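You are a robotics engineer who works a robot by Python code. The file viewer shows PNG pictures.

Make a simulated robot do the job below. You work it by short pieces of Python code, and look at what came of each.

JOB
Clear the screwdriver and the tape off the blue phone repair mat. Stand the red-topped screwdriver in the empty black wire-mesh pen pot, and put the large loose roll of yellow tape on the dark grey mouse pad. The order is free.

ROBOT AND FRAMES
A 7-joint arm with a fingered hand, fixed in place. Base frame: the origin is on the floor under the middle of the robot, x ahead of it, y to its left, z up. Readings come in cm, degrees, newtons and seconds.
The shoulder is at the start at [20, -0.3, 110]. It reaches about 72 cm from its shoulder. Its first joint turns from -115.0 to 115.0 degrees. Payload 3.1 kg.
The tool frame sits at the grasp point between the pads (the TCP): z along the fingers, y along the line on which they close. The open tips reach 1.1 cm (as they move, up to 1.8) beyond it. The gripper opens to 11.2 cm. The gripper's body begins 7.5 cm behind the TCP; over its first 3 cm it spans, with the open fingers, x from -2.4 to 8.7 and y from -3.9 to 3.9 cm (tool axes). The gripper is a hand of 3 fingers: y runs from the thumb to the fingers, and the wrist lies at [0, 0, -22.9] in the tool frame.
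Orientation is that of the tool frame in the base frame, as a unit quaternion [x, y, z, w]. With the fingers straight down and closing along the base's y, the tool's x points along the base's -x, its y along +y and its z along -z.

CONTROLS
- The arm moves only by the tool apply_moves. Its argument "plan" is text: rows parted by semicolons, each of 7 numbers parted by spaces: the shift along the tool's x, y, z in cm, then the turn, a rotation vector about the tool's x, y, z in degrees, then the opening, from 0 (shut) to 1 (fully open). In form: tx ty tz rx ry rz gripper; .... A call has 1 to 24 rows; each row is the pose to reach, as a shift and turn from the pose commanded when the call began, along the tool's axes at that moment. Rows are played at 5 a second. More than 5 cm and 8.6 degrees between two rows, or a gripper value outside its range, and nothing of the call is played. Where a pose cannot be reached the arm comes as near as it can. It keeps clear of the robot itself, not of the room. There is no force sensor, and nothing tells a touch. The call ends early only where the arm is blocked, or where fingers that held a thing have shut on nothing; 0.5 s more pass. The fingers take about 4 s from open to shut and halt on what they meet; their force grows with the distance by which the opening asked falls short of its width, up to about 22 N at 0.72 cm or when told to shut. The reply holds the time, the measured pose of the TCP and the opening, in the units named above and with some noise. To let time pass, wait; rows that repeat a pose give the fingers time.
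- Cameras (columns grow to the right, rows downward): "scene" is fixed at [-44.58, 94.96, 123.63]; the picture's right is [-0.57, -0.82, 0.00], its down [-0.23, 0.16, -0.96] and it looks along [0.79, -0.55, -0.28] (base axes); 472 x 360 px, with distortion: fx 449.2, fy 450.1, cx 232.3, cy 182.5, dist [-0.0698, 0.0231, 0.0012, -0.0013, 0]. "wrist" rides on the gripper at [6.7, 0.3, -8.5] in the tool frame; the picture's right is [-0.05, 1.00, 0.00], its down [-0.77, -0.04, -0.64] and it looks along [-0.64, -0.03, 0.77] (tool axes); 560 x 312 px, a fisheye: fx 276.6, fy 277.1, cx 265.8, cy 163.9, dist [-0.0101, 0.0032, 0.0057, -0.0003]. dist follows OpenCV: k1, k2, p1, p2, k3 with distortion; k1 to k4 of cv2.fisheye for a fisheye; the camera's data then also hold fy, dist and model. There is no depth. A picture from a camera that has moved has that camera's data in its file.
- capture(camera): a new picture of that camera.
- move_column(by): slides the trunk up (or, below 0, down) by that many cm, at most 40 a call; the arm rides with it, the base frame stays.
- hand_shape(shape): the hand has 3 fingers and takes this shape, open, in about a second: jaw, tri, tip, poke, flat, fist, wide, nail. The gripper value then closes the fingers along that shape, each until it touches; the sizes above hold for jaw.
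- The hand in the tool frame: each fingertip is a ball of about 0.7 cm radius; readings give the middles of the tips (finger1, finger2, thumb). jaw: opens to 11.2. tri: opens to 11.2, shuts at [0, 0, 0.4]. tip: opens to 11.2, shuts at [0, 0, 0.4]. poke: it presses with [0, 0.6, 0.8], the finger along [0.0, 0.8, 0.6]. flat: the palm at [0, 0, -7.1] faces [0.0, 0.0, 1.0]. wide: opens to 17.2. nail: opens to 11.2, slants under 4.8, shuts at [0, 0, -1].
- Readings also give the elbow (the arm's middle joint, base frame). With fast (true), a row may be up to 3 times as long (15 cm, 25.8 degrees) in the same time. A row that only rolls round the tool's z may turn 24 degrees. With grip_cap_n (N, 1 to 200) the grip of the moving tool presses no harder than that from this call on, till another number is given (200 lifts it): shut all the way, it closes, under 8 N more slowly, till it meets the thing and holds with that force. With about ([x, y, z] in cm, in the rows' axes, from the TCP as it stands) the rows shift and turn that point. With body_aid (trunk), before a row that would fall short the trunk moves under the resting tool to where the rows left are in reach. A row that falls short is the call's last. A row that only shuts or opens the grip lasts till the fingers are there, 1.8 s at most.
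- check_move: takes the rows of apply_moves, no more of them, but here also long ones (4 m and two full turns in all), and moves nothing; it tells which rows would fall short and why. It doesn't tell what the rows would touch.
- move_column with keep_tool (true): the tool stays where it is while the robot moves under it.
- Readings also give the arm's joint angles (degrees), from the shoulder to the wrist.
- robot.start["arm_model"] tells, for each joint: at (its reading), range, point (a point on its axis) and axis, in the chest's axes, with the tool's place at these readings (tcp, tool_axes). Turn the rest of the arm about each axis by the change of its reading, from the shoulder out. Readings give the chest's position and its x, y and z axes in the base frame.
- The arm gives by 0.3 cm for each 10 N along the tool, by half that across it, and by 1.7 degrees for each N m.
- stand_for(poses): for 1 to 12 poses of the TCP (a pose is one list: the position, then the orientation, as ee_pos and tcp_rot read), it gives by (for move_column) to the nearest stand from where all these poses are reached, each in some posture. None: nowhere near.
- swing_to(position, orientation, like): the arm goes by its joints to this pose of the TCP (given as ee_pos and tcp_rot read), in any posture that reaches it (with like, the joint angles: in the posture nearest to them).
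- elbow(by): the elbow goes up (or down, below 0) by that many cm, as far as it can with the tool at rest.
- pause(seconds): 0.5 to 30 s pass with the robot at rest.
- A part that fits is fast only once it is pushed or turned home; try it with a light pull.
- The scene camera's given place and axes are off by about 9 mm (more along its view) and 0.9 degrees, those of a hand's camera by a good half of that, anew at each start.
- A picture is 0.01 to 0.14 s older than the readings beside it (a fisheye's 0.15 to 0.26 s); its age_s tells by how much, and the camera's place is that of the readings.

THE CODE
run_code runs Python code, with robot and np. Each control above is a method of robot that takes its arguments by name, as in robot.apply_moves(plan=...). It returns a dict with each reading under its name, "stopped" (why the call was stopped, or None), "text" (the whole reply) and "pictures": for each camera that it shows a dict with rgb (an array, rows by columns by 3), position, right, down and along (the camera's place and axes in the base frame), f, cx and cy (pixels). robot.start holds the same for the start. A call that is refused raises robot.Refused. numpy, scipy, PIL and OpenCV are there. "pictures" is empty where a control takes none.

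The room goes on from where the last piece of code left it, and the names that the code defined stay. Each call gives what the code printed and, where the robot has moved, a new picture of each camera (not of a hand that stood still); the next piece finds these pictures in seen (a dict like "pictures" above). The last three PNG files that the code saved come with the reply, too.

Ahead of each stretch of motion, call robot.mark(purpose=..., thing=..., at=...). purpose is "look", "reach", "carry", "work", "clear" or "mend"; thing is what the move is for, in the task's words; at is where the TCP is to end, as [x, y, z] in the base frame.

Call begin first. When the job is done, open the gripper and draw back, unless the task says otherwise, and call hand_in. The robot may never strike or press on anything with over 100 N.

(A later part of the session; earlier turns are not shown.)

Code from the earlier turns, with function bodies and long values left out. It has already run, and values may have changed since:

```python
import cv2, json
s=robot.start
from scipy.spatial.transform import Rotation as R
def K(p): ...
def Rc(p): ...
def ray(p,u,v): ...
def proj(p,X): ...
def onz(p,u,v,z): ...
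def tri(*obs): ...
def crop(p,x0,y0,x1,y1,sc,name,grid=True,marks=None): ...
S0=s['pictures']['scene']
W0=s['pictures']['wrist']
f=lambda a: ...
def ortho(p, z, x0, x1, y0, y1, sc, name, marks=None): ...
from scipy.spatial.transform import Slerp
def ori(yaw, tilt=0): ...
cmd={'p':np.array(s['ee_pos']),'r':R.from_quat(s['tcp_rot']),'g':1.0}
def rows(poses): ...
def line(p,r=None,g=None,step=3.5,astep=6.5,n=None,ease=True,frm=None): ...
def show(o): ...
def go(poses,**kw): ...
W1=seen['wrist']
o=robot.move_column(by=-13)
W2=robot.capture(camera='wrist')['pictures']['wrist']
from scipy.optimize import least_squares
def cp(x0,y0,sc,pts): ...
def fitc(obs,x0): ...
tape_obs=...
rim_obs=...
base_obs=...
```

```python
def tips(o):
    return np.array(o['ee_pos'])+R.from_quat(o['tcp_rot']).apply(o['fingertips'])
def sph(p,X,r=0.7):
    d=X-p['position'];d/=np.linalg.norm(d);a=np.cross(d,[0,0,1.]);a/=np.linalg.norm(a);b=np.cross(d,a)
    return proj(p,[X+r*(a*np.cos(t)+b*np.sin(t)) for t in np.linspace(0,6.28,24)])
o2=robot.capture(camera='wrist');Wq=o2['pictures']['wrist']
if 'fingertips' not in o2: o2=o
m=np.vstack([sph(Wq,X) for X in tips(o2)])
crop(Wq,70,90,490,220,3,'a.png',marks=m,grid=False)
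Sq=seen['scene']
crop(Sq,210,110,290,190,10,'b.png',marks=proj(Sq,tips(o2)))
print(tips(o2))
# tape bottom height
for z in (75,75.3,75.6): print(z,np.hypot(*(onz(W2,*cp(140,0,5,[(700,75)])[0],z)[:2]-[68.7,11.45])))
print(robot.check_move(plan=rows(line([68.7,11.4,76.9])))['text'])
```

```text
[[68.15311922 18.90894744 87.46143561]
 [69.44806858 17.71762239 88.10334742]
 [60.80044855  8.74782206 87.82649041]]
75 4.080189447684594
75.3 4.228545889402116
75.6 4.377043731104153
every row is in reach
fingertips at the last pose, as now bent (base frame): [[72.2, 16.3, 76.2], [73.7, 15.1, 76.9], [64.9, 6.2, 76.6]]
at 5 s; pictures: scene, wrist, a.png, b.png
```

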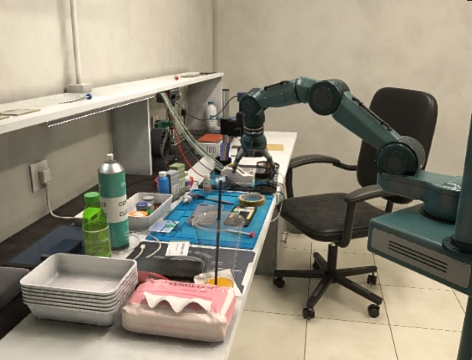

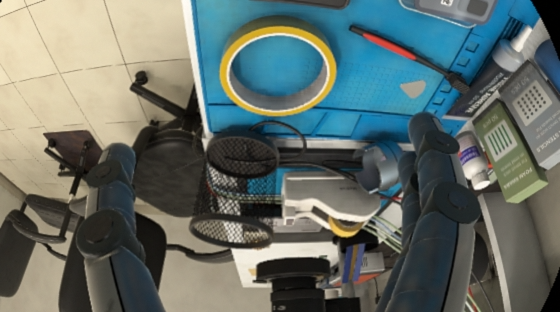

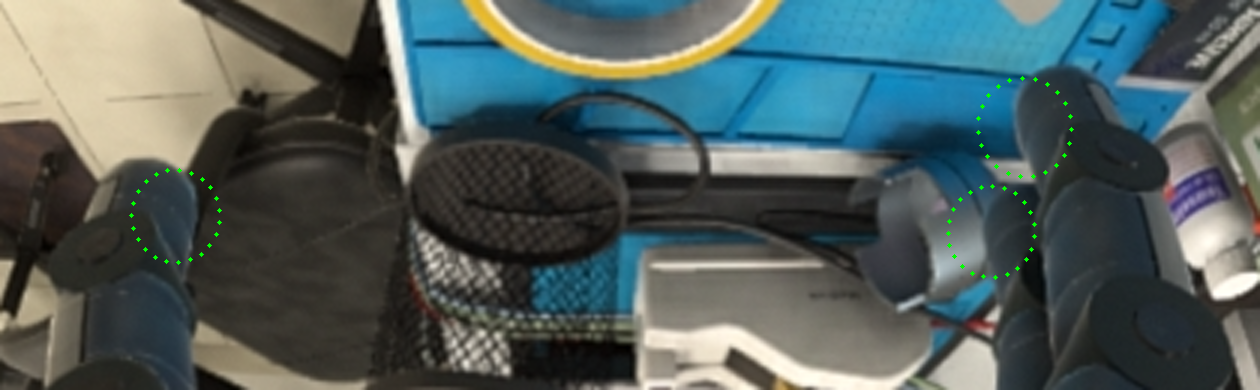

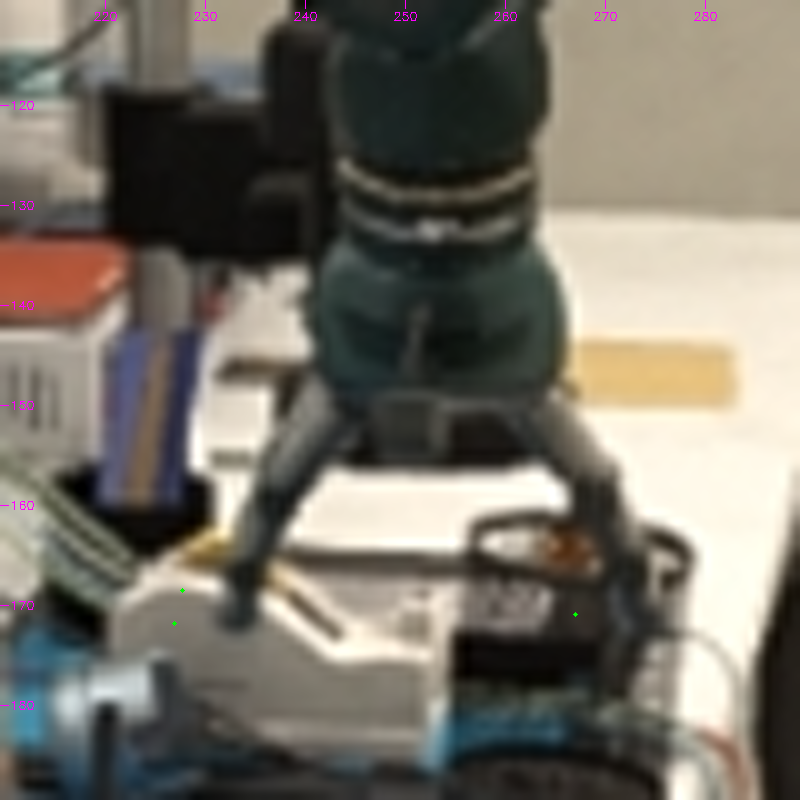

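```python
def rect(p,z,x0,x1,y0,y1,sc):
    xs=np.arange(x1,x0,-1/sc); ys=np.arange(y1,y0,-1/sc)
    X,Y=np.meshgrid(xs,ys,indexing='ij')
    uv=proj(p,np.c_[X.ravel(),Y.ravel(),np.full(X.size,z)]).reshape(*X.shape,2).astype(np.float32)
    return cv2.remap(p['rgb'],uv[...,0],uv[...,1],cv2.INTER_CUBIC),uv
def match(pa,pb,z,box,sc,tol=2.0):
    sift=cv2.SIFT_create(contrastThreshold=0.015);out=[]
    ia,ua=rect(pa,z,*box,sc);ib,ub=rect(pb,z,*box,sc)
    ka,da=sift.detectAndCompute(cv2.cvtColor(ia,cv2.COLOR_RGB2GRAY),None);kb,db=sift.detectAndCompute(cv2.cvtColor(ib,cv2.COLOR_RGB2GRAY),None)
    if da is None or db is None or len(kb)<2: return out
    used=set()
    for m,n in cv2.BFMatcher().knnMatch(da,db,k=2):
        a=np.array(ka[m.queryIdx].pt);b=np.array(kb[m.trainIdx].pt)
        if m.distance<0.75*n.distance and np.linalg.norm(a-b)<tol*sc and tuple(a) not in used and ka[m.queryIdx].size<25:
            used.add(tuple(a))
            A=proj(pa,[box[1]-a[1]/sc,box[3]-a[0]/sc,z])[0];B=proj(pb,[box[1]-b[1]/sc,box[3]-b[0]/sc,z])[0]
            if min(A[1],B[1])>5 and max(A[1],B[1])<306: out.append([(pa,*A),(pb,*B)])
    return out
M=[]
for a,b in ((W0,W1),(W0,W2),(W1,W2)):
    m=match(a,b,75.3,(50,105,-20,45),10,5);m2=match(a,b,0,(20,200,-150,20),3,8);print(len(m),len(m2));M+=m+m2
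def corr(p,x):
    q=dict(p);Rm=Rc(p);q['position']=np.array(p['position'])+Rm@x[:3]
    Rn=Rm@R.from_rotvec(x[3:6],degrees=True).as_matrix();q['right'],q['down'],q['along']=Rn.T;return q
def tri0(obs):
    A=np.zeros((3,3));b=np.zeros(3)
    for ob in obs:
        o_,d=ray(*ob);Mx=np.eye(3)-np.outer(d,d);A+=Mx;b+=Mx@o_
    return np.linalg.solve(A,b)
tipobs=[(Wq,tips(o2),np.array(cp(70,90,3,[(1065,122),(1030,237),(148,208)])))]
def ba(M,wt):
    def res(x):
        C={};r=[]
        for ob in M:
            for p,_,_ in ob:
                if id(p) not in C: C[id(p)]=corr(p,x)
            ob=[(C[id(p)],u,v) for p,u,v in ob];X=tri0(ob)
            for p,u,v in ob: r+=list((proj(p,X)[0]-[u,v])/0.8)
        for p,T,uv in tipobs: r+=list(((proj(corr(p,x),T)-uv)*wt).ravel())
        return np.r_[r,x[:3]/[.3,.3,.5],x[3:]/0.4]
    r=least_squares(res,np.zeros(6),loss='soft_l1',diff_step=None,x_scale=1.0);return r.x,r.cost
for wt in (0,0.7):
    xc,c=ba(M,wt);print(xc.round(2),c)
    print('tape',fitc([(corr(p,xc),q) for p,q in tape_obs],[68,11,78,4.5]))
    print('pick',tri((corr(W0,xc),300,209.5),(corr(W1,xc),374,22),(corr(W2,xc),413,88.5)))
    print(proj(corr(Wq,xc),tips(o2))-tipobs[0][2])
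```

```text
23 19
15 22
50 29
[ 0.08  0.    0.17 -0.08  0.03 -0.05] 498.5636992058043
tape (array([68.91, 11.36, 77.39,  4.56]), np.float64(0.038))
pick (array([79.54, 19.76, 75.46]), [0.1, 0.06, 0.08])
[[-13.23328468   0.89645199]
 [-12.91744918  -2.05712431]
 [  5.78076706   2.00299417]]
[-0.03 -0.1   0.94 -0.24 -0.4   0.35] 504.4715406041747
tape (array([69.25, 10.8 , 76.96,  4.56]), np.float64(0.032))
pick (array([80.03, 19.07, 74.98]), [0.12, 0.07, 0.07])
[[ 0.0887573  -0.21073113]
 [-0.83454445 -1.14202357]
 [ 1.55924948  4.65569054]]
at 5 s; pictures: none, as the robot has not moved
```

```python
cmd['p']=np.array([64.66,13.64,88.19])
robot.mark(purpose='reach',thing='large loose roll of yellow tape',at=[69.1,10.9,76.8])
o=go(line([69.1,10.9,76.8],step=2.0))
o3=robot.capture(camera='wrist');W3=o3['pictures']['wrist']
th=np.linspace(0,6.28,40)
circ=lambda c,r:np.c_[c[0]+r*np.cos(th),c[1]+r*np.sin(th),np.full(40,c[2])]
crop(W3,60,0,500,312,3,'a.png',marks=proj(corr(W3,xc),circ([69.25,10.8,76.96],4.56)),grid=False)
```

```text
{'stopped': None, 'clock': 6.4, 'ee_pos': [69.18, 10.87, 76.68], 'tcp_rot': [0.337, 0.928, -0.054, 0.146], 'gripper_width': 11.19, 'fingertips': [[0.95, 6.3, 0.48], [-0.92, 6.22, 0.41], [-0.02, -6.21, 0.43]], 'joint angles': [-9.6, -6.8, 69.8, 42.2, -17.4, 58.9, -25.7], 'elbow': [42.01, 8.5, 103.97], 'chest position': [0.34, 0.2, 99.09]}
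err [ 0.08 -0.03 -0.12] [-0.03  0.13  0.07]
at 6 s; pictures: scene, wrist, a.png
```

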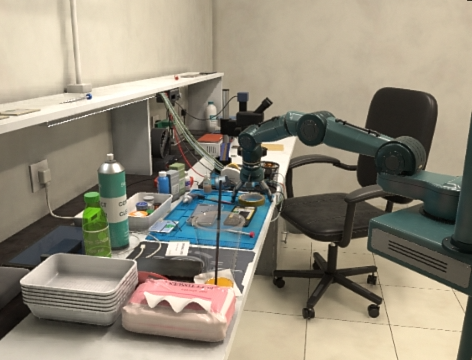

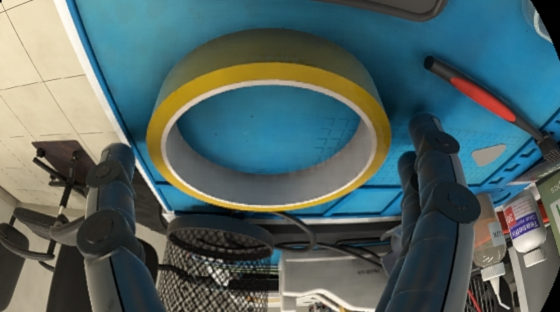

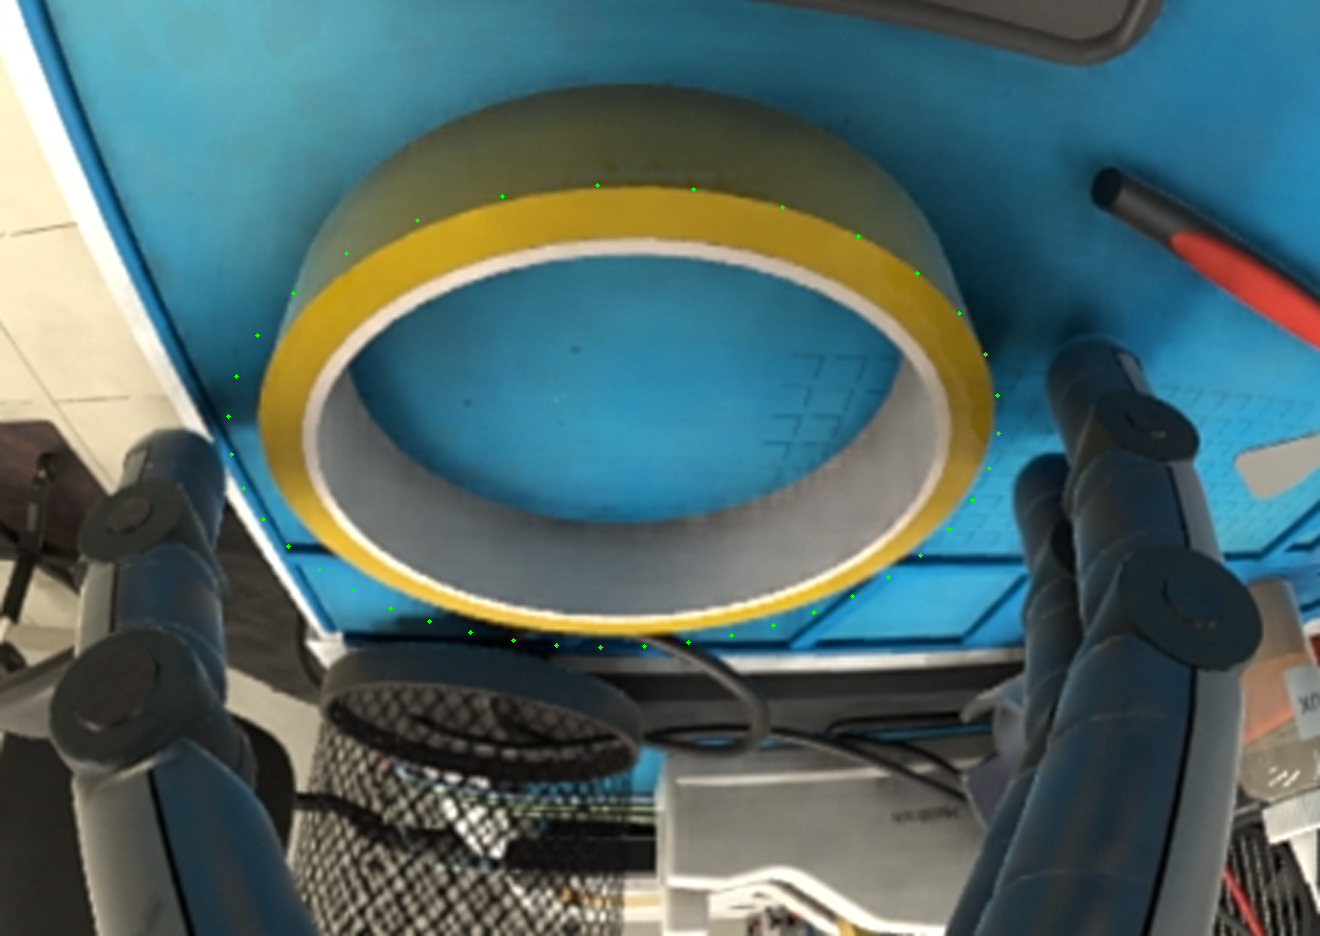

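```python
tape_obs3=(W3,cp(60,0,3,[(259,415),(994,400),(635,186),(615,635)]))
for x in (np.zeros(6),xc):
    print([fitc([(corr(p,x),q) for p,q in ob],[68,11,78,4.5]) for ob in (tape_obs+[tape_obs3],[tape_obs[2],tape_obs3])])
    print('pick',tri((corr(W0,x),300,209.5),(corr(W1,x),374,22),(corr(W2,x),413,88.5),(corr(W3,x),488,155)))
    print('spudger',tri((corr(W0,x),*cp(150,150,8,[(1145,228)])[0]),(corr(W2,x),*cp(140,0,5,[(1053,140)])[0]),(corr(W3,x),*cp(60,0,3,[(1106,188)])[0])))
    print('line',tri((corr(W1,x),*cp(190,0,7,[(213,238)])[0]),(corr(W2,x),*cp(140,0,5,[(340,522)])[0]),(corr(W3,x),*cp(60,0,3,[(287,550)])[0])))
for p in (W0,W1,W2,Wq,W3,seen['wrist']): print(p['position'],p['along'],p['right'])
```

```text
[(array([68.93, 11.3 , 77.22,  4.56]), np.float64(0.079)), (array([69.06, 11.25, 77.13,  4.61]), np.float64(0.056))]
pick (array([79.33, 19.77, 75.57]), [0.12, 0.02, 0.08, 0.04])
spudger (array([69.73, 17.91, 75.71]), [0.1, 0.03, 0.08])
line (array([67.95,  3.45, 75.48]), [0.11, 0.06, 0.15])
[(array([69.46, 10.71, 76.68,  4.58]), np.float64(0.079)), (array([69.61, 10.59, 76.53,  4.65]), np.float64(0.054))]
pick (array([79.97, 19.09, 75.04]), [0.11, 0.09, 0.07, 0.05])
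spudger (array([70.17, 17.34, 75.33]), [0.07, 0.04, 0.03])
line (array([68.45,  2.73, 74.85]), [0.09, 0.07, 0.13])
[ 33.22  14.31 115.44] [ 0.6342 -0.0299 -0.7726] [ 0.045   0.999  -0.0017]
[ 57.94  19.82 107.08] [ 0.6272 -0.5633 -0.5379] [0.6755 0.7372 0.0157]
[57.89 19.82 94.21] [ 0.6251 -0.5645 -0.5391] [0.6768 0.736  0.0143]
[57.89 19.82 94.21] [ 0.6251 -0.5645 -0.5391] [0.6768 0.736  0.0143]
[62.59 16.99 82.73] [ 0.6254 -0.5631 -0.5402] [0.6757 0.7369 0.0142]
[62.59 16.99 82.73] [ 0.6254 -0.5631 -0.5402] [0.6757 0.7369 0.0142]
at 6 s; pictures: none, as the robot has not moved
```

```python
robot.mark(purpose='reach',thing='large loose roll of yellow tape',at=[69.25,10.85,76.55])
o=go([(np.array([69.25,10.85,76.55]),cmd['r'],0.95),(np.array([69.25,10.85,76.55]),cmd['r'],0.0)],grip_cap_n=10)
W4=robot.capture(camera='wrist')['pictures']['wrist'];o4=o
crop(W4,60,0,500,312,3,'a.png',marks=np.vstack([sph(corr(W4,xc),X) for X in tips(o)]),grid=False)
```

```text
{'stopped': None, 'clock': 7.4, 'ee_pos': [69.31, 10.97, 76.73], 'tcp_rot': [0.338, 0.928, -0.05, 0.149], 'gripper_width': 10.45, 'fingertips': [[1.01, 5.61, 0.6], [-0.99, 4.92, 0.69], [0.02, -5.03, 0.75]], 'joint angles': [-9.8, -6.5, 70.6, 40.5, -17.0, 59.3, -26.1], 'elbow': [42.29, 8.92, 103.59], 'chest position': [0.07, 0.18, 99.11]}
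err [0.06 0.12 0.18] [ 0.3  -0.35  0.05]
at 7 s; pictures: scene, wrist, a.png
```

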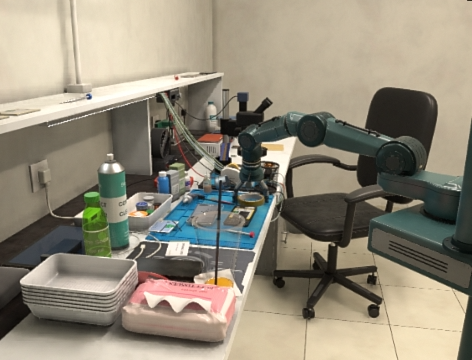

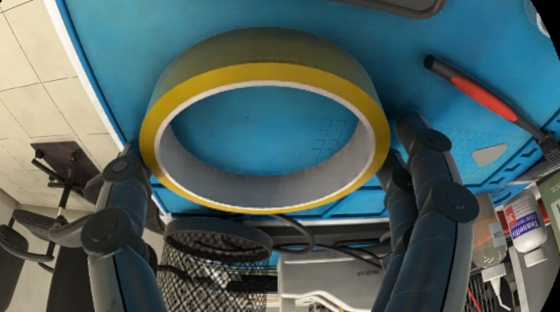

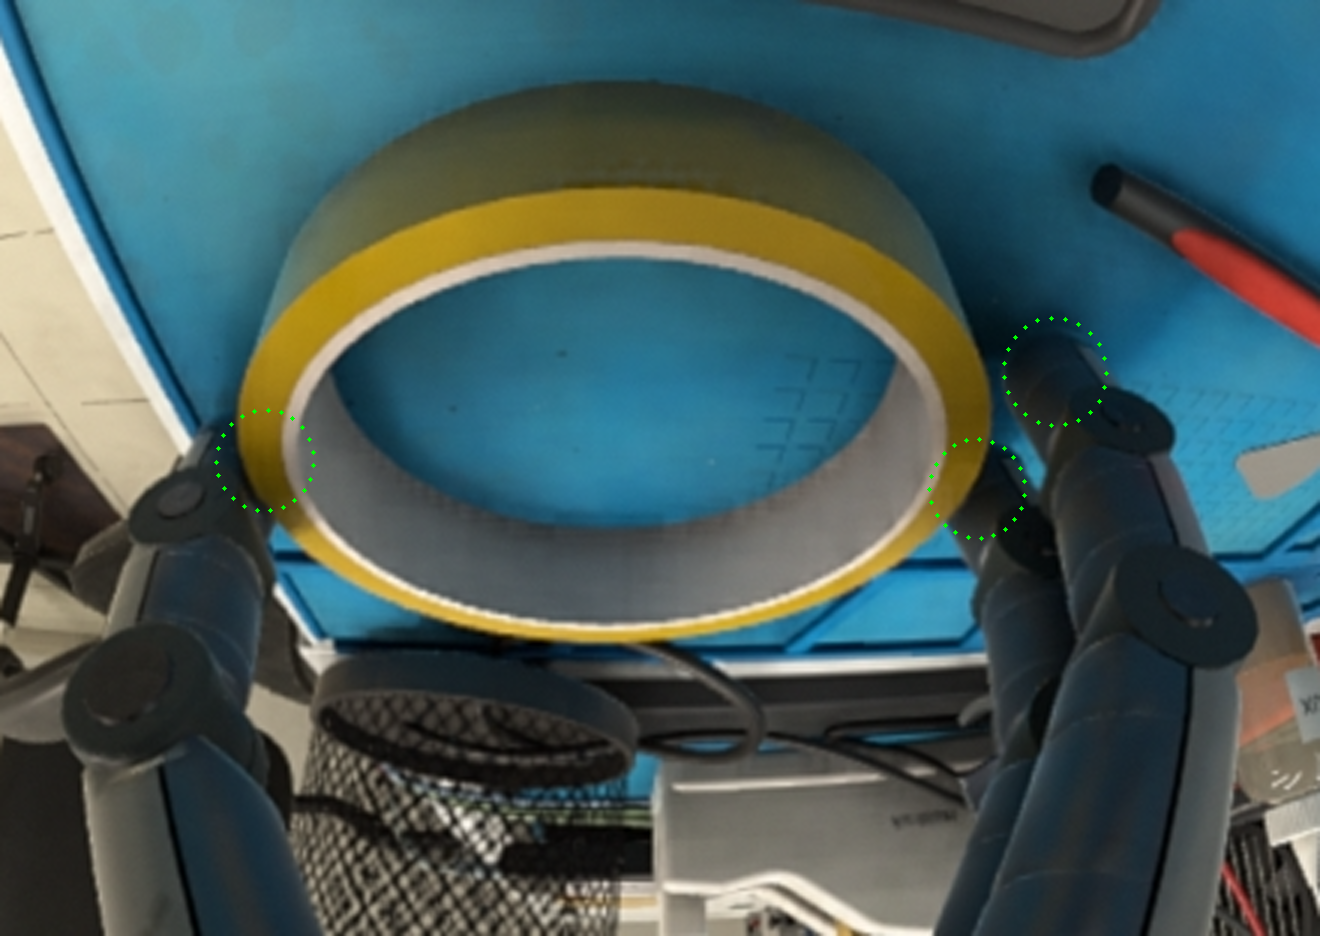

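```python
print(tips(o4))
robot.mark(purpose='carry',thing='large loose roll of yellow tape',at=[69.25,10.85,77.3])
o=go([(np.array([69.25,10.85,z]),cmd['r'],0.0) for z in (76.8,77.05,77.3)])
```

```text
[[72.32364533 15.77267435 75.89067827]
 [73.35669971 14.00164736 76.42026497]
 [66.24750144  6.98141586 75.97098806]]
{'stopped': None, 'clock': 8.5, 'ee_pos': [69.25, 10.95, 77.23], 'tcp_rot': [0.338, 0.928, -0.053, 0.147], 'gripper_width': 8.71, 'fingertips': [[1.04, 5.01, 0.47], [-0.96, 4.88, 0.46], [0.01, -4.79, 0.47]], 'joint angles': [-9.7, -6.7, 69.4, 41.6, -17.2, 59.8, -26.1], 'elbow': [42.13, 8.9, 104.23], 'chest position': [0.15, 0.26, 99.02]}
err [ 0.    0.1  -0.07] [ 0.06 -0.02 -0.02]
at 8 s; pictures: scene, wrist
```

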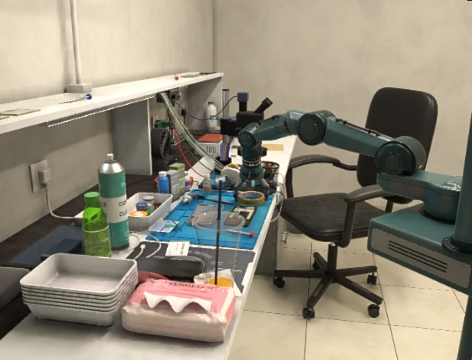

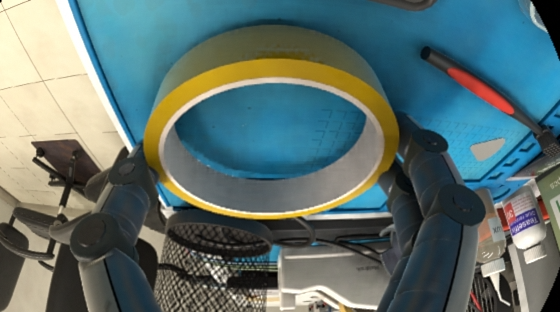

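```python
W5=seen['wrist'];o5=o
Rt=R.from_quat(o['tcp_rot']);camT=Rt.inv().apply(W5['position']-np.array(o['ee_pos']));camR=Rt.inv().as_matrix()@Rc(W5)
def camat(p,r):
    q=dict(W5);q['position']=np.array(p)+r.apply(camT);q['right'],q['down'],q['along']=(r.as_matrix()@camR).T;return q
pts=[[38.5,41,75],[27.5,49,75],[27.5,49,90],[36,33,75],[45.5,28.5,76]]
for p,y,t in (([46,29,87],45,18),([44,30,87],70,18),([42,33,86],80,18),([39,38,85],80,18)):
    print(p,y,proj(camat(p,ori(y,t)),pts).round(0).tolist())
crop(W5,60,0,500,312,3,'a.png',grid=False)
```

```text
[46, 29, 87] 45 [[427.0, 57.0], [531.0, 59.0], [613.0, 188.0], [410.0, -30.0], [264.0, 13.0]]
[44, 30, 87] 70 [[364.0, 98.0], [456.0, 125.0], [501.0, 248.0], [381.0, 20.0], [234.0, 12.0]]
[42, 33, 86] 80 [[325.0, 96.0], [422.0, 137.0], [461.0, 270.0], [353.0, 9.0], [189.0, -18.0]]
[39, 38, 85] 80 [[281.0, 63.0], [410.0, 117.0], [457.0, 280.0], [299.0, -53.0], [103.0, -66.0]]
at 8 s; pictures: a.png
```

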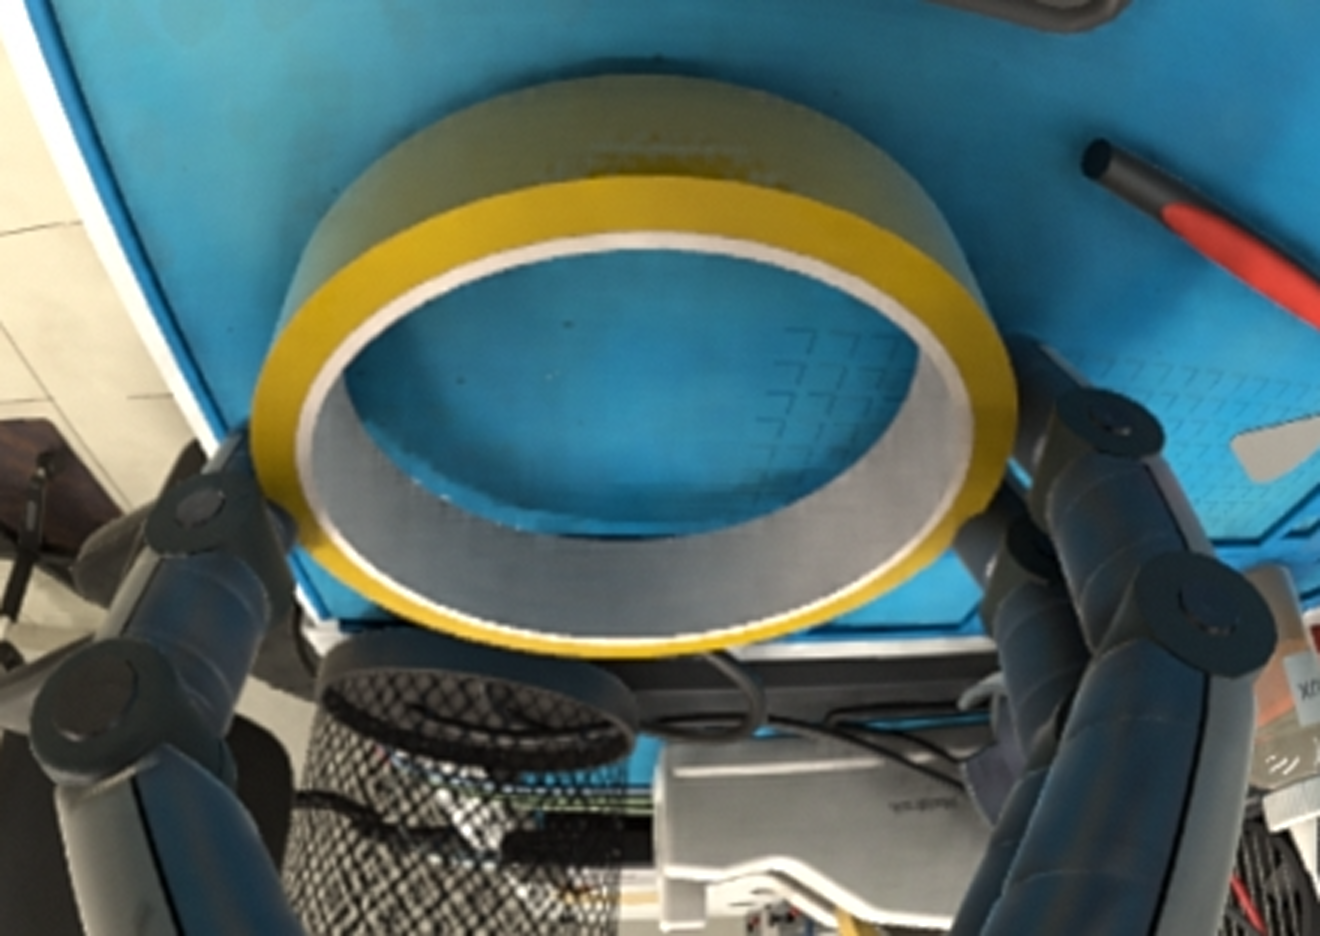

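```python
def bez(ctrl,r=None,g=None,n=12,rs=(0,1),gs=(0,1)):
    P=[cmd['p']]+[np.array(c,float) for c in ctrl];r=cmd['r'] if r is None else r;g=cmd['g'] if g is None else g
    sl=Slerp([0,1],R.concatenate([cmd['r'],r]));out=[]
    e=lambda t:0.6*t+0.4*(3*t*t-2*t**3)
    for i in range(1,n+1):
        t=e(i/n);Q=P
        while len(Q)>1: Q=[a+(b-a)*t for a,b in zip(Q[:-1],Q[1:])]
        tr=min(1,e(np.clip((i/n-rs[0])/(rs[1]-rs[0]),0,1)));tg=np.clip((i/n-gs[0])/(gs[1]-gs[0]),0,1)
        out.append((Q[0],sl(tr),cmd['g']+(g-cmd['g'])*tg))
    return out
pl=bez([[68,12,86],[55,19,86],[44,29,85]],ori(80,18),n=19,rs=(0.08,1))
c=robot.check_move(plan=rows(pl))['text'];print(c)
if c.startswith('every row'):
    robot.mark(purpose='carry',thing='large loose roll of yellow tape',at=[38.5,41,76.8])
    o=go(pl)
    W6=robot.capture(camera='wrist')['pictures']['wrist'];o6=o
    crop(W6,0,0,560,312,3,'a.png',grid=False)
    ortho(corr(W6,xc),75.2,18,60,20,62,24,'b.png')
```

```text
every row is in reach
fingertips at the last pose, as now bent (base frame): [[38.9, 29.1, 84.2], [39.4, 31.0, 84.8], [48.7, 28.4, 84.5]]
{'stopped': None, 'clock': 12.8, 'ee_pos': [43.95, 29.02, 85.04], 'tcp_rot': [-0.636, 0.755, 0.101, 0.12], 'gripper_width': 8.42, 'fingertips': [[1.06, 4.93, 0.34], [-1.05, 4.72, 0.56], [-0.06, -4.82, 0.38]], 'joint angles': [10.5, -57.4, 27.0, 101.6, 16.4, 37.1, -135.2], 'elbow': [29.28, 7.57, 118.37], 'chest position': [0.06, 0.25, 99.04]}
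err [-0.05  0.02  0.04] [ 0.05 -0.02  0.22]
at 13 s; pictures: scene, wrist, a.png, b.png
```

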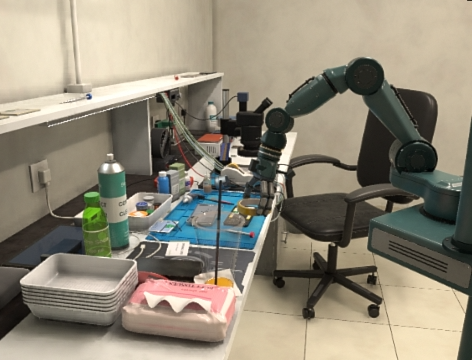

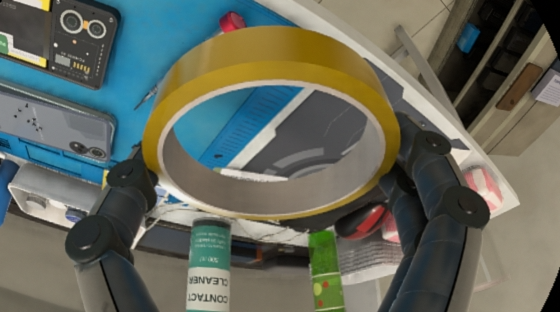

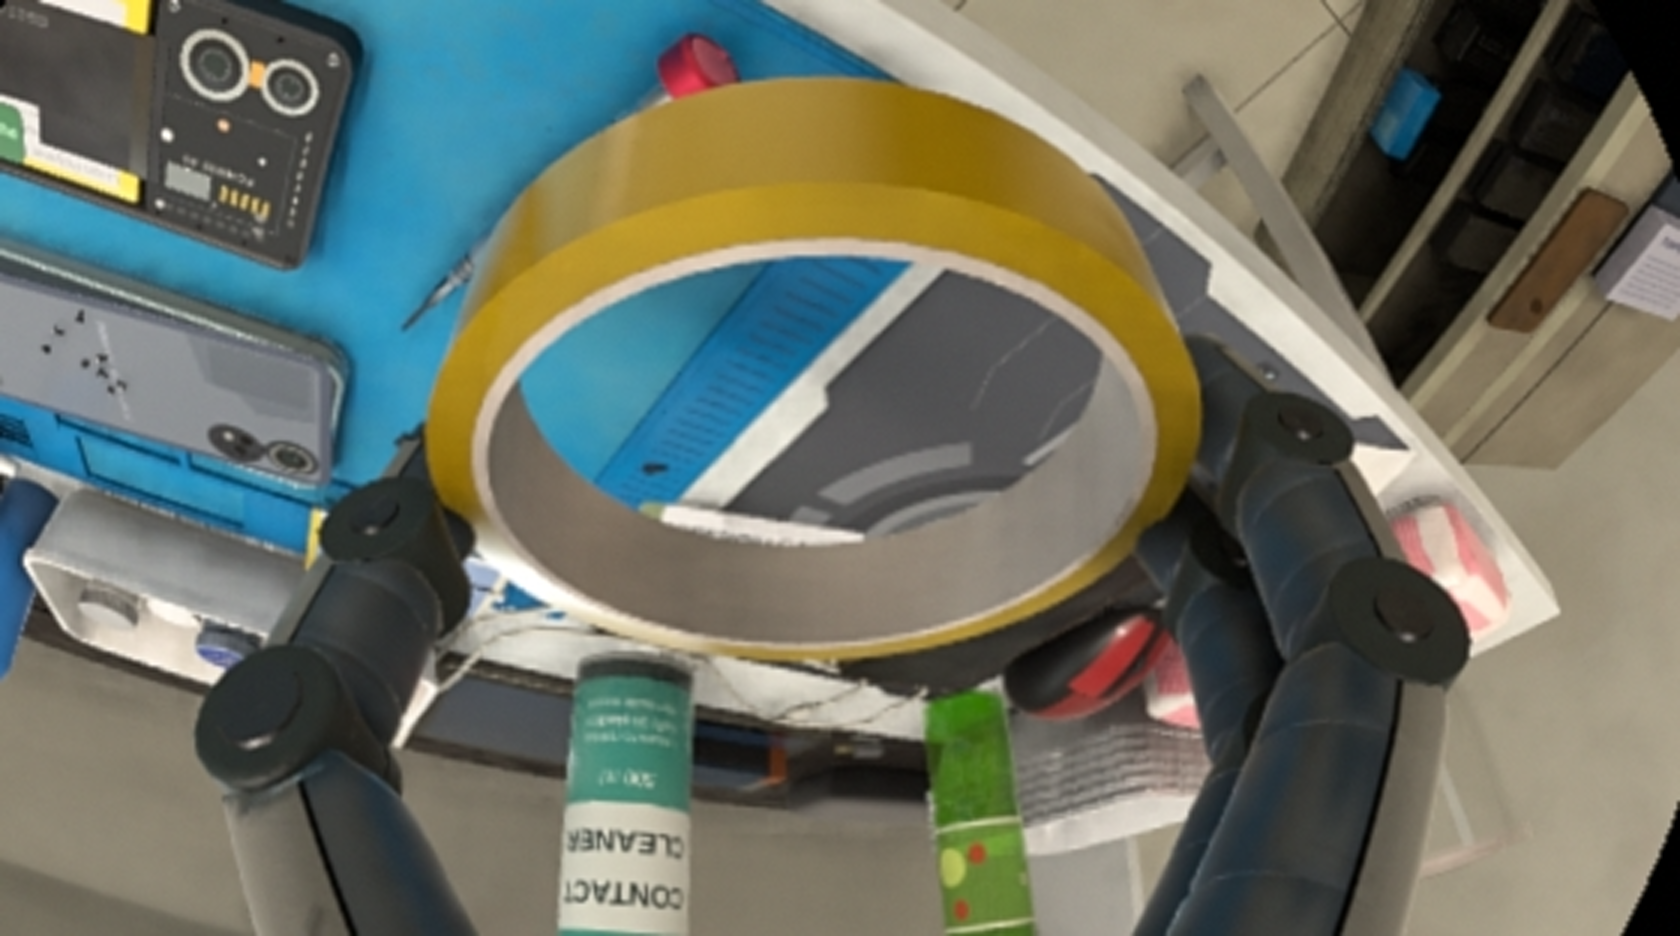

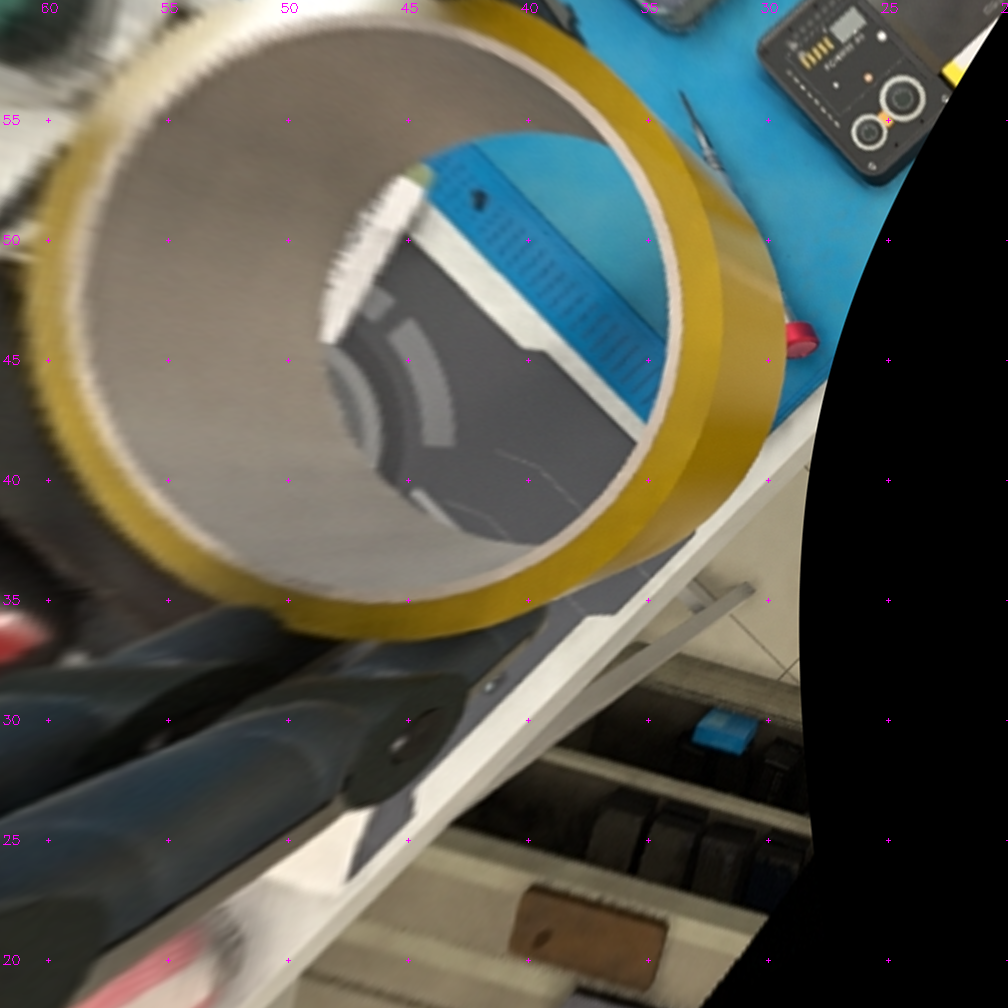

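```python
m=match(W0,W6,75.3,(35,80,15,50),8,2.0);print(len(m))
M2=M+m+match(W2,W3,75.2,(60,90,0,30),14,1.5)
f3=lambda x,y:((x+.5)/3-.5,(y+.5)/3-.5)
man=[[(W0,382.8,115.2),(W6,*f3(404,328))],[(W0,*f3(1289,284)),(W6,*f3(655,470))],[(W0,*f3(1011,327)),(W6,*f3(256,74))],
 [(W0,*cp(150,150,8,[(1145,228)])[0]),(W2,*cp(140,0,5,[(1053,140)])[0]),(W3,*cp(60,0,3,[(1106,188)])[0])]]
xc,c=ba(M2+man,0.7);print(xc.round(2),c)
C=lambda p:corr(p,xc)
for ob in man: print(tri(*[(C(p),u,v) for p,u,v in ob]))
print('cap',tri((C(W0),364.2,57),(C(W6),*f3(698,70))))
# tape in hand
pts=[f3(*a) for a in [(427,430),(1200,415),(830,183),(800,662),(600,233),(1050,228),(480,325),(1160,320),(1050,606)]]
def tres(x):
    n=np.array([x[3],x[4],1]);n/=np.linalg.norm(n);r=[]
    for u,v in pts:
        o_,d=ray(C(W6),u,v);X=o_+d*((x[:3]-o_)@n)/(d@n);r.append(np.linalg.norm(X-x[:3])-4.5)
    return r
r=least_squares(tres,[44,29,85.5,0,0]);print('tape',(r.x[:3]-o6['ee_pos']).round(2),np.degrees(r.x[3:]).round(1),np.round(r.fun,2))
# scene camera correction from known points
P3=np.array([tri((C(W0),364.2,57),(C(W6),*f3(698,70)))[0],[69.3,10.8,77.0],tips(o2)[0],tips(o2)[2],tips(s)[2],onz(C(W0),*f3(1172,62),75.2)])
UV=np.array([[251.3,234],[251.3,196.8],[233,171],[272.6,170.3],[f(987),f(355)],[f(760),f(748)]])
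rs=least_squares(lambda x:np.r_[(proj(corr(S0,x),P3)-UV).ravel(),x[:3]/.7,x[3:]/.7],np.zeros(6));xs_=rs.x;print(xs_.round(2),rs.fun[:12].round(1))
SC=corr(S0,xs_)
print('cup bottom',onz(SC,219,282,76),'napkin corner',onz(SC,242,295,75.3),onz(SC,229,268,76))
print('cup rim edge',tri((SC,244,221),(C(W6),*f3(1532,828))))
ortho(C(W0),75.2,25,62,20,62,24,'a.png',marks=circ([39.5,41.5,75],4.55))
ortho(SC,75.2,18,62,20,62,22,'b.png',marks=circ([39.5,41.5,75],4.55))
```

```text
31
[-0.23 -0.05  0.47 -0.07  0.03  0.07] 619.105995431855
(array([56.01, 33.22, 75.57]), [0.0, 0.0])
(array([51.65, 41.84, 75.4 ]), [0.01, 0.01])
(array([54.3 , 24.49, 76.47]), [0.03, 0.03])
(array([69.78, 17.55, 75.57]), [0.07, 0.02, 0.05])
cap (array([46.05, 28.76, 74.59]), [0.02, 0.02])
tape [-0.08 -0.11  0.67] [-1.  -1.8] [ 0.03  0.02  0.02 -0.    0.    0.02 -0.04 -0.05  0.  ]
[-0.75  0.36 -0.7  -0.08 -0.53 -0.14] [-1.9  4.4  0.4 -0.4  0.6 -0.8  0.9 -0.9 -0.5 -0.8  0.4 -1.5]
cup bottom [28.22020141 49.93174348 76.        ] napkin corner [22.02770812 48.26358774 75.3       ] [32.41542604 44.54758111 76.        ]
cup rim edge (array([23.21, 46.92, 90.82]), [0.16, 0.16])
at 13 s; pictures: a.png, b.png
```

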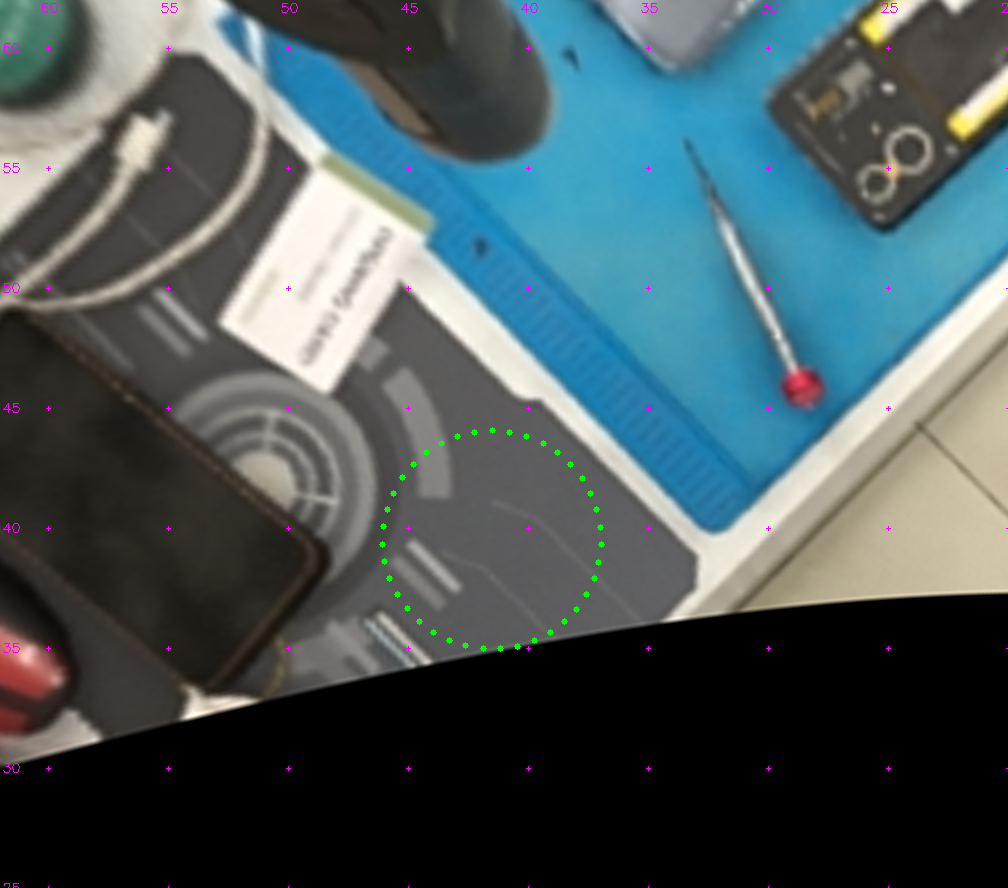

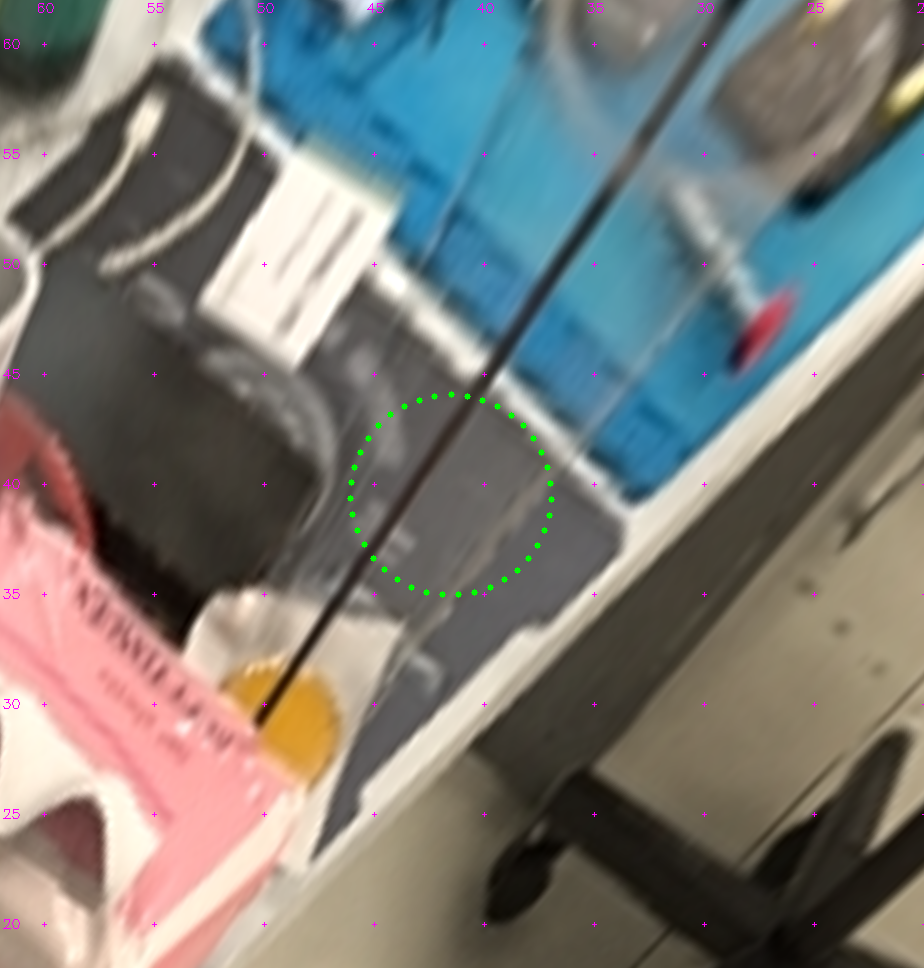

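```python
pl=bez([[40.5,38,85],[39.3,41.7,83],[39.3,41.7,78.0]],n=8)
pl+=[(np.array([39.3,41.7,z]),cmd['r'],0.0) for z in (77.2,76.75)]
c=robot.check_move(plan=rows(pl))['text'];print(c)
if c.startswith('every row'):
    robot.mark(purpose='carry',thing='large loose roll of yellow tape',at=[39.3,41.7,76.75])
    o=go(pl)
    W7=robot.capture(camera='wrist')['pictures']['wrist'];o7=o
    crop(W7,0,0,560,312,3,'a.png',grid=False)
    crop(robot.capture(camera='scene')['pictures']['scene'],150,170,290,310,7,'b.png')
```

```text
every row is in reach
fingertips at the last pose, as now bent (base frame): [[34.2, 41.8, 76.1], [34.8, 43.7, 76.6], [44.1, 41.1, 76.4]]
{'stopped': None, 'clock': 15.3, 'ee_pos': [39.33, 41.77, 76.57], 'tcp_rot': [-0.636, 0.756, 0.101, 0.12], 'gripper_width': 8.42, 'fingertips': [[1.06, 4.93, 0.34], [-1.05, 4.72, 0.56], [-0.06, -4.82, 0.38]], 'joint angles': [-6.7, -54.7, 46.6, 90.0, 13.0, 26.5, -119.5], 'elbow': [29.13, 18.71, 112.73], 'chest position': [0.13, 0.26, 99.06]}
err [ 0.03  0.07 -0.18] [ 0.04 -0.    0.15]
at 15 s; pictures: scene, wrist, a.png, b.png
```

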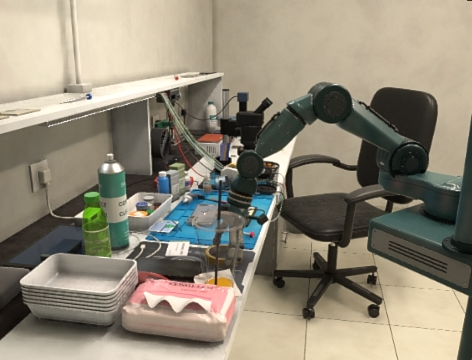

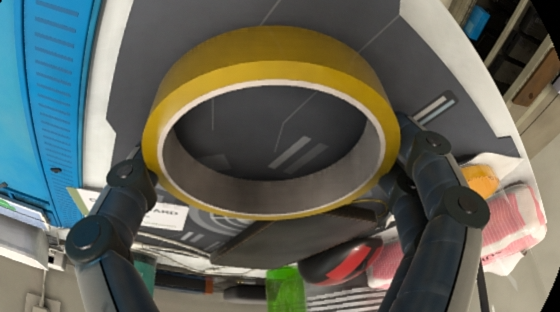

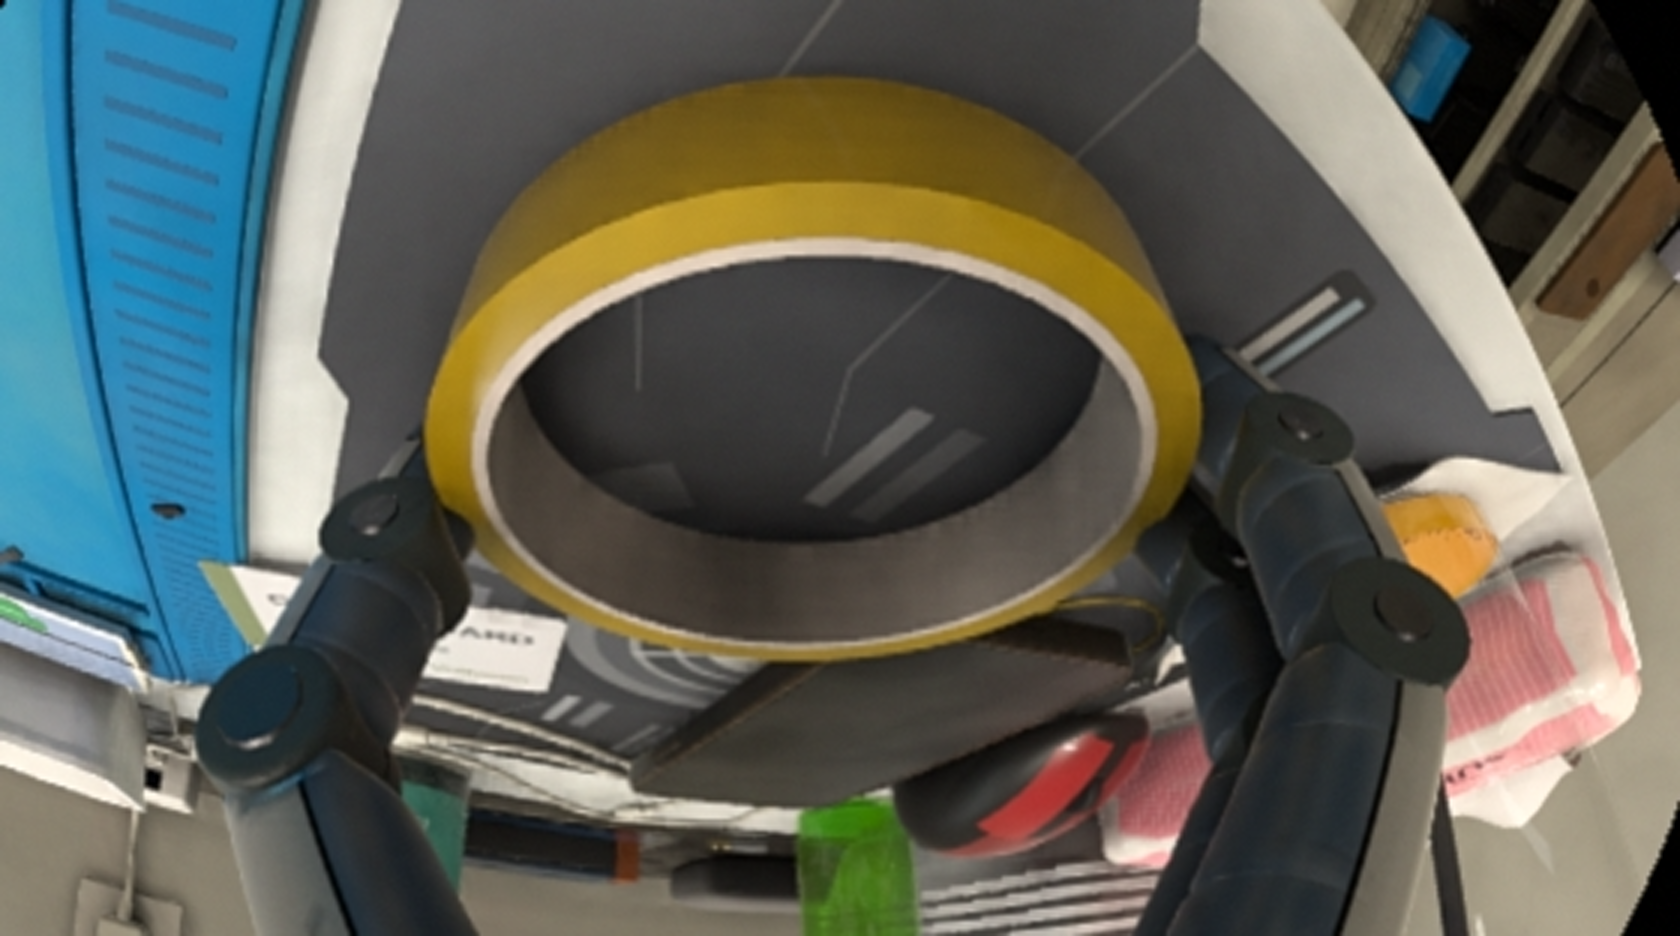

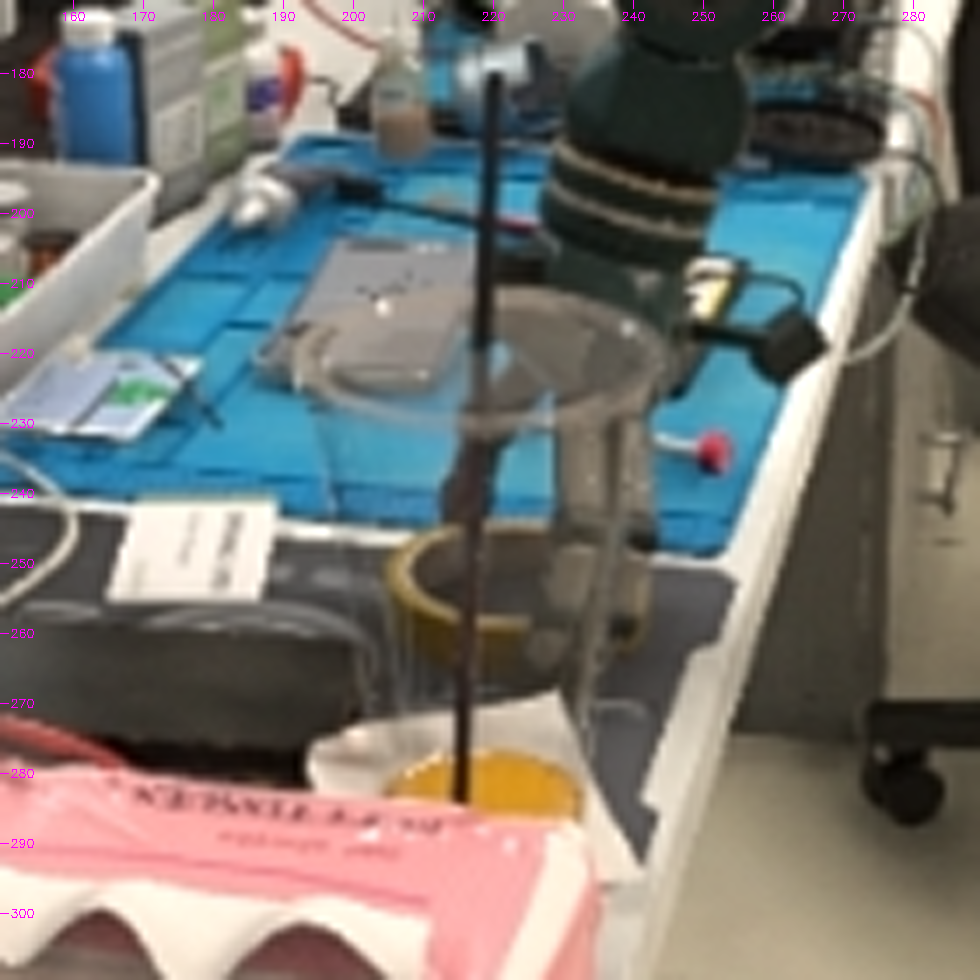

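```python
pairs=[((827,387),(320,357)),((828,409),(348,402)),((1208,292),(1198,43)),((972,408),(638,388)),((967,443),(672,463)),((655,470),(168,512)),((1408,447),(1563,472))]
for a,b in pairs: print(tri((C(W6),*f3(*a)),(C(W7),*f3(*b))))
pts7=[f3(*a) for a in [(427,430),(1200,415),(830,183),(800,662),(600,233),(1050,228)]]
r=least_squares(lambda x:[np.hypot(*(onz(C(W7),u,v,x[2])[:2]-x[:2]))-4.5 for u,v in pts7],[39,42,77]);print(r.x)
for z in (75,75.3,75.6):print(z,np.hypot(*(onz(C(W7),*f3(820,76),z)[:2]-r.x[:2])))
print(W7['position'],camat(cmd['p'],cmd['r'])['position'])
```

```text
(array([45.31, 39.01, 75.5 ]), [0.09, 0.09])
(array([45.45, 39.91, 75.57]), [0.08, 0.08])
(array([34.12, 37.54, 74.91]), [0.11, 0.11])
(array([41.21, 40.72, 75.65]), [0.08, 0.08])
(array([41.43, 42.62, 75.54]), [0.05, 0.05])
(array([51.37, 41.23, 75.87]), [0.02, 0.02])
(array([22.69, 47.69, 75.06]), [0.16, 0.16])
[39.07982476 41.32764883 77.61237447]
75 4.030560332507477
75.3 4.195216921377118
75.6 4.359922259619277
[37.32 33.04 82.71] [37.49377933 32.84060886 82.76682271]
at 15 s; pictures: none, as the robot has not moved
```

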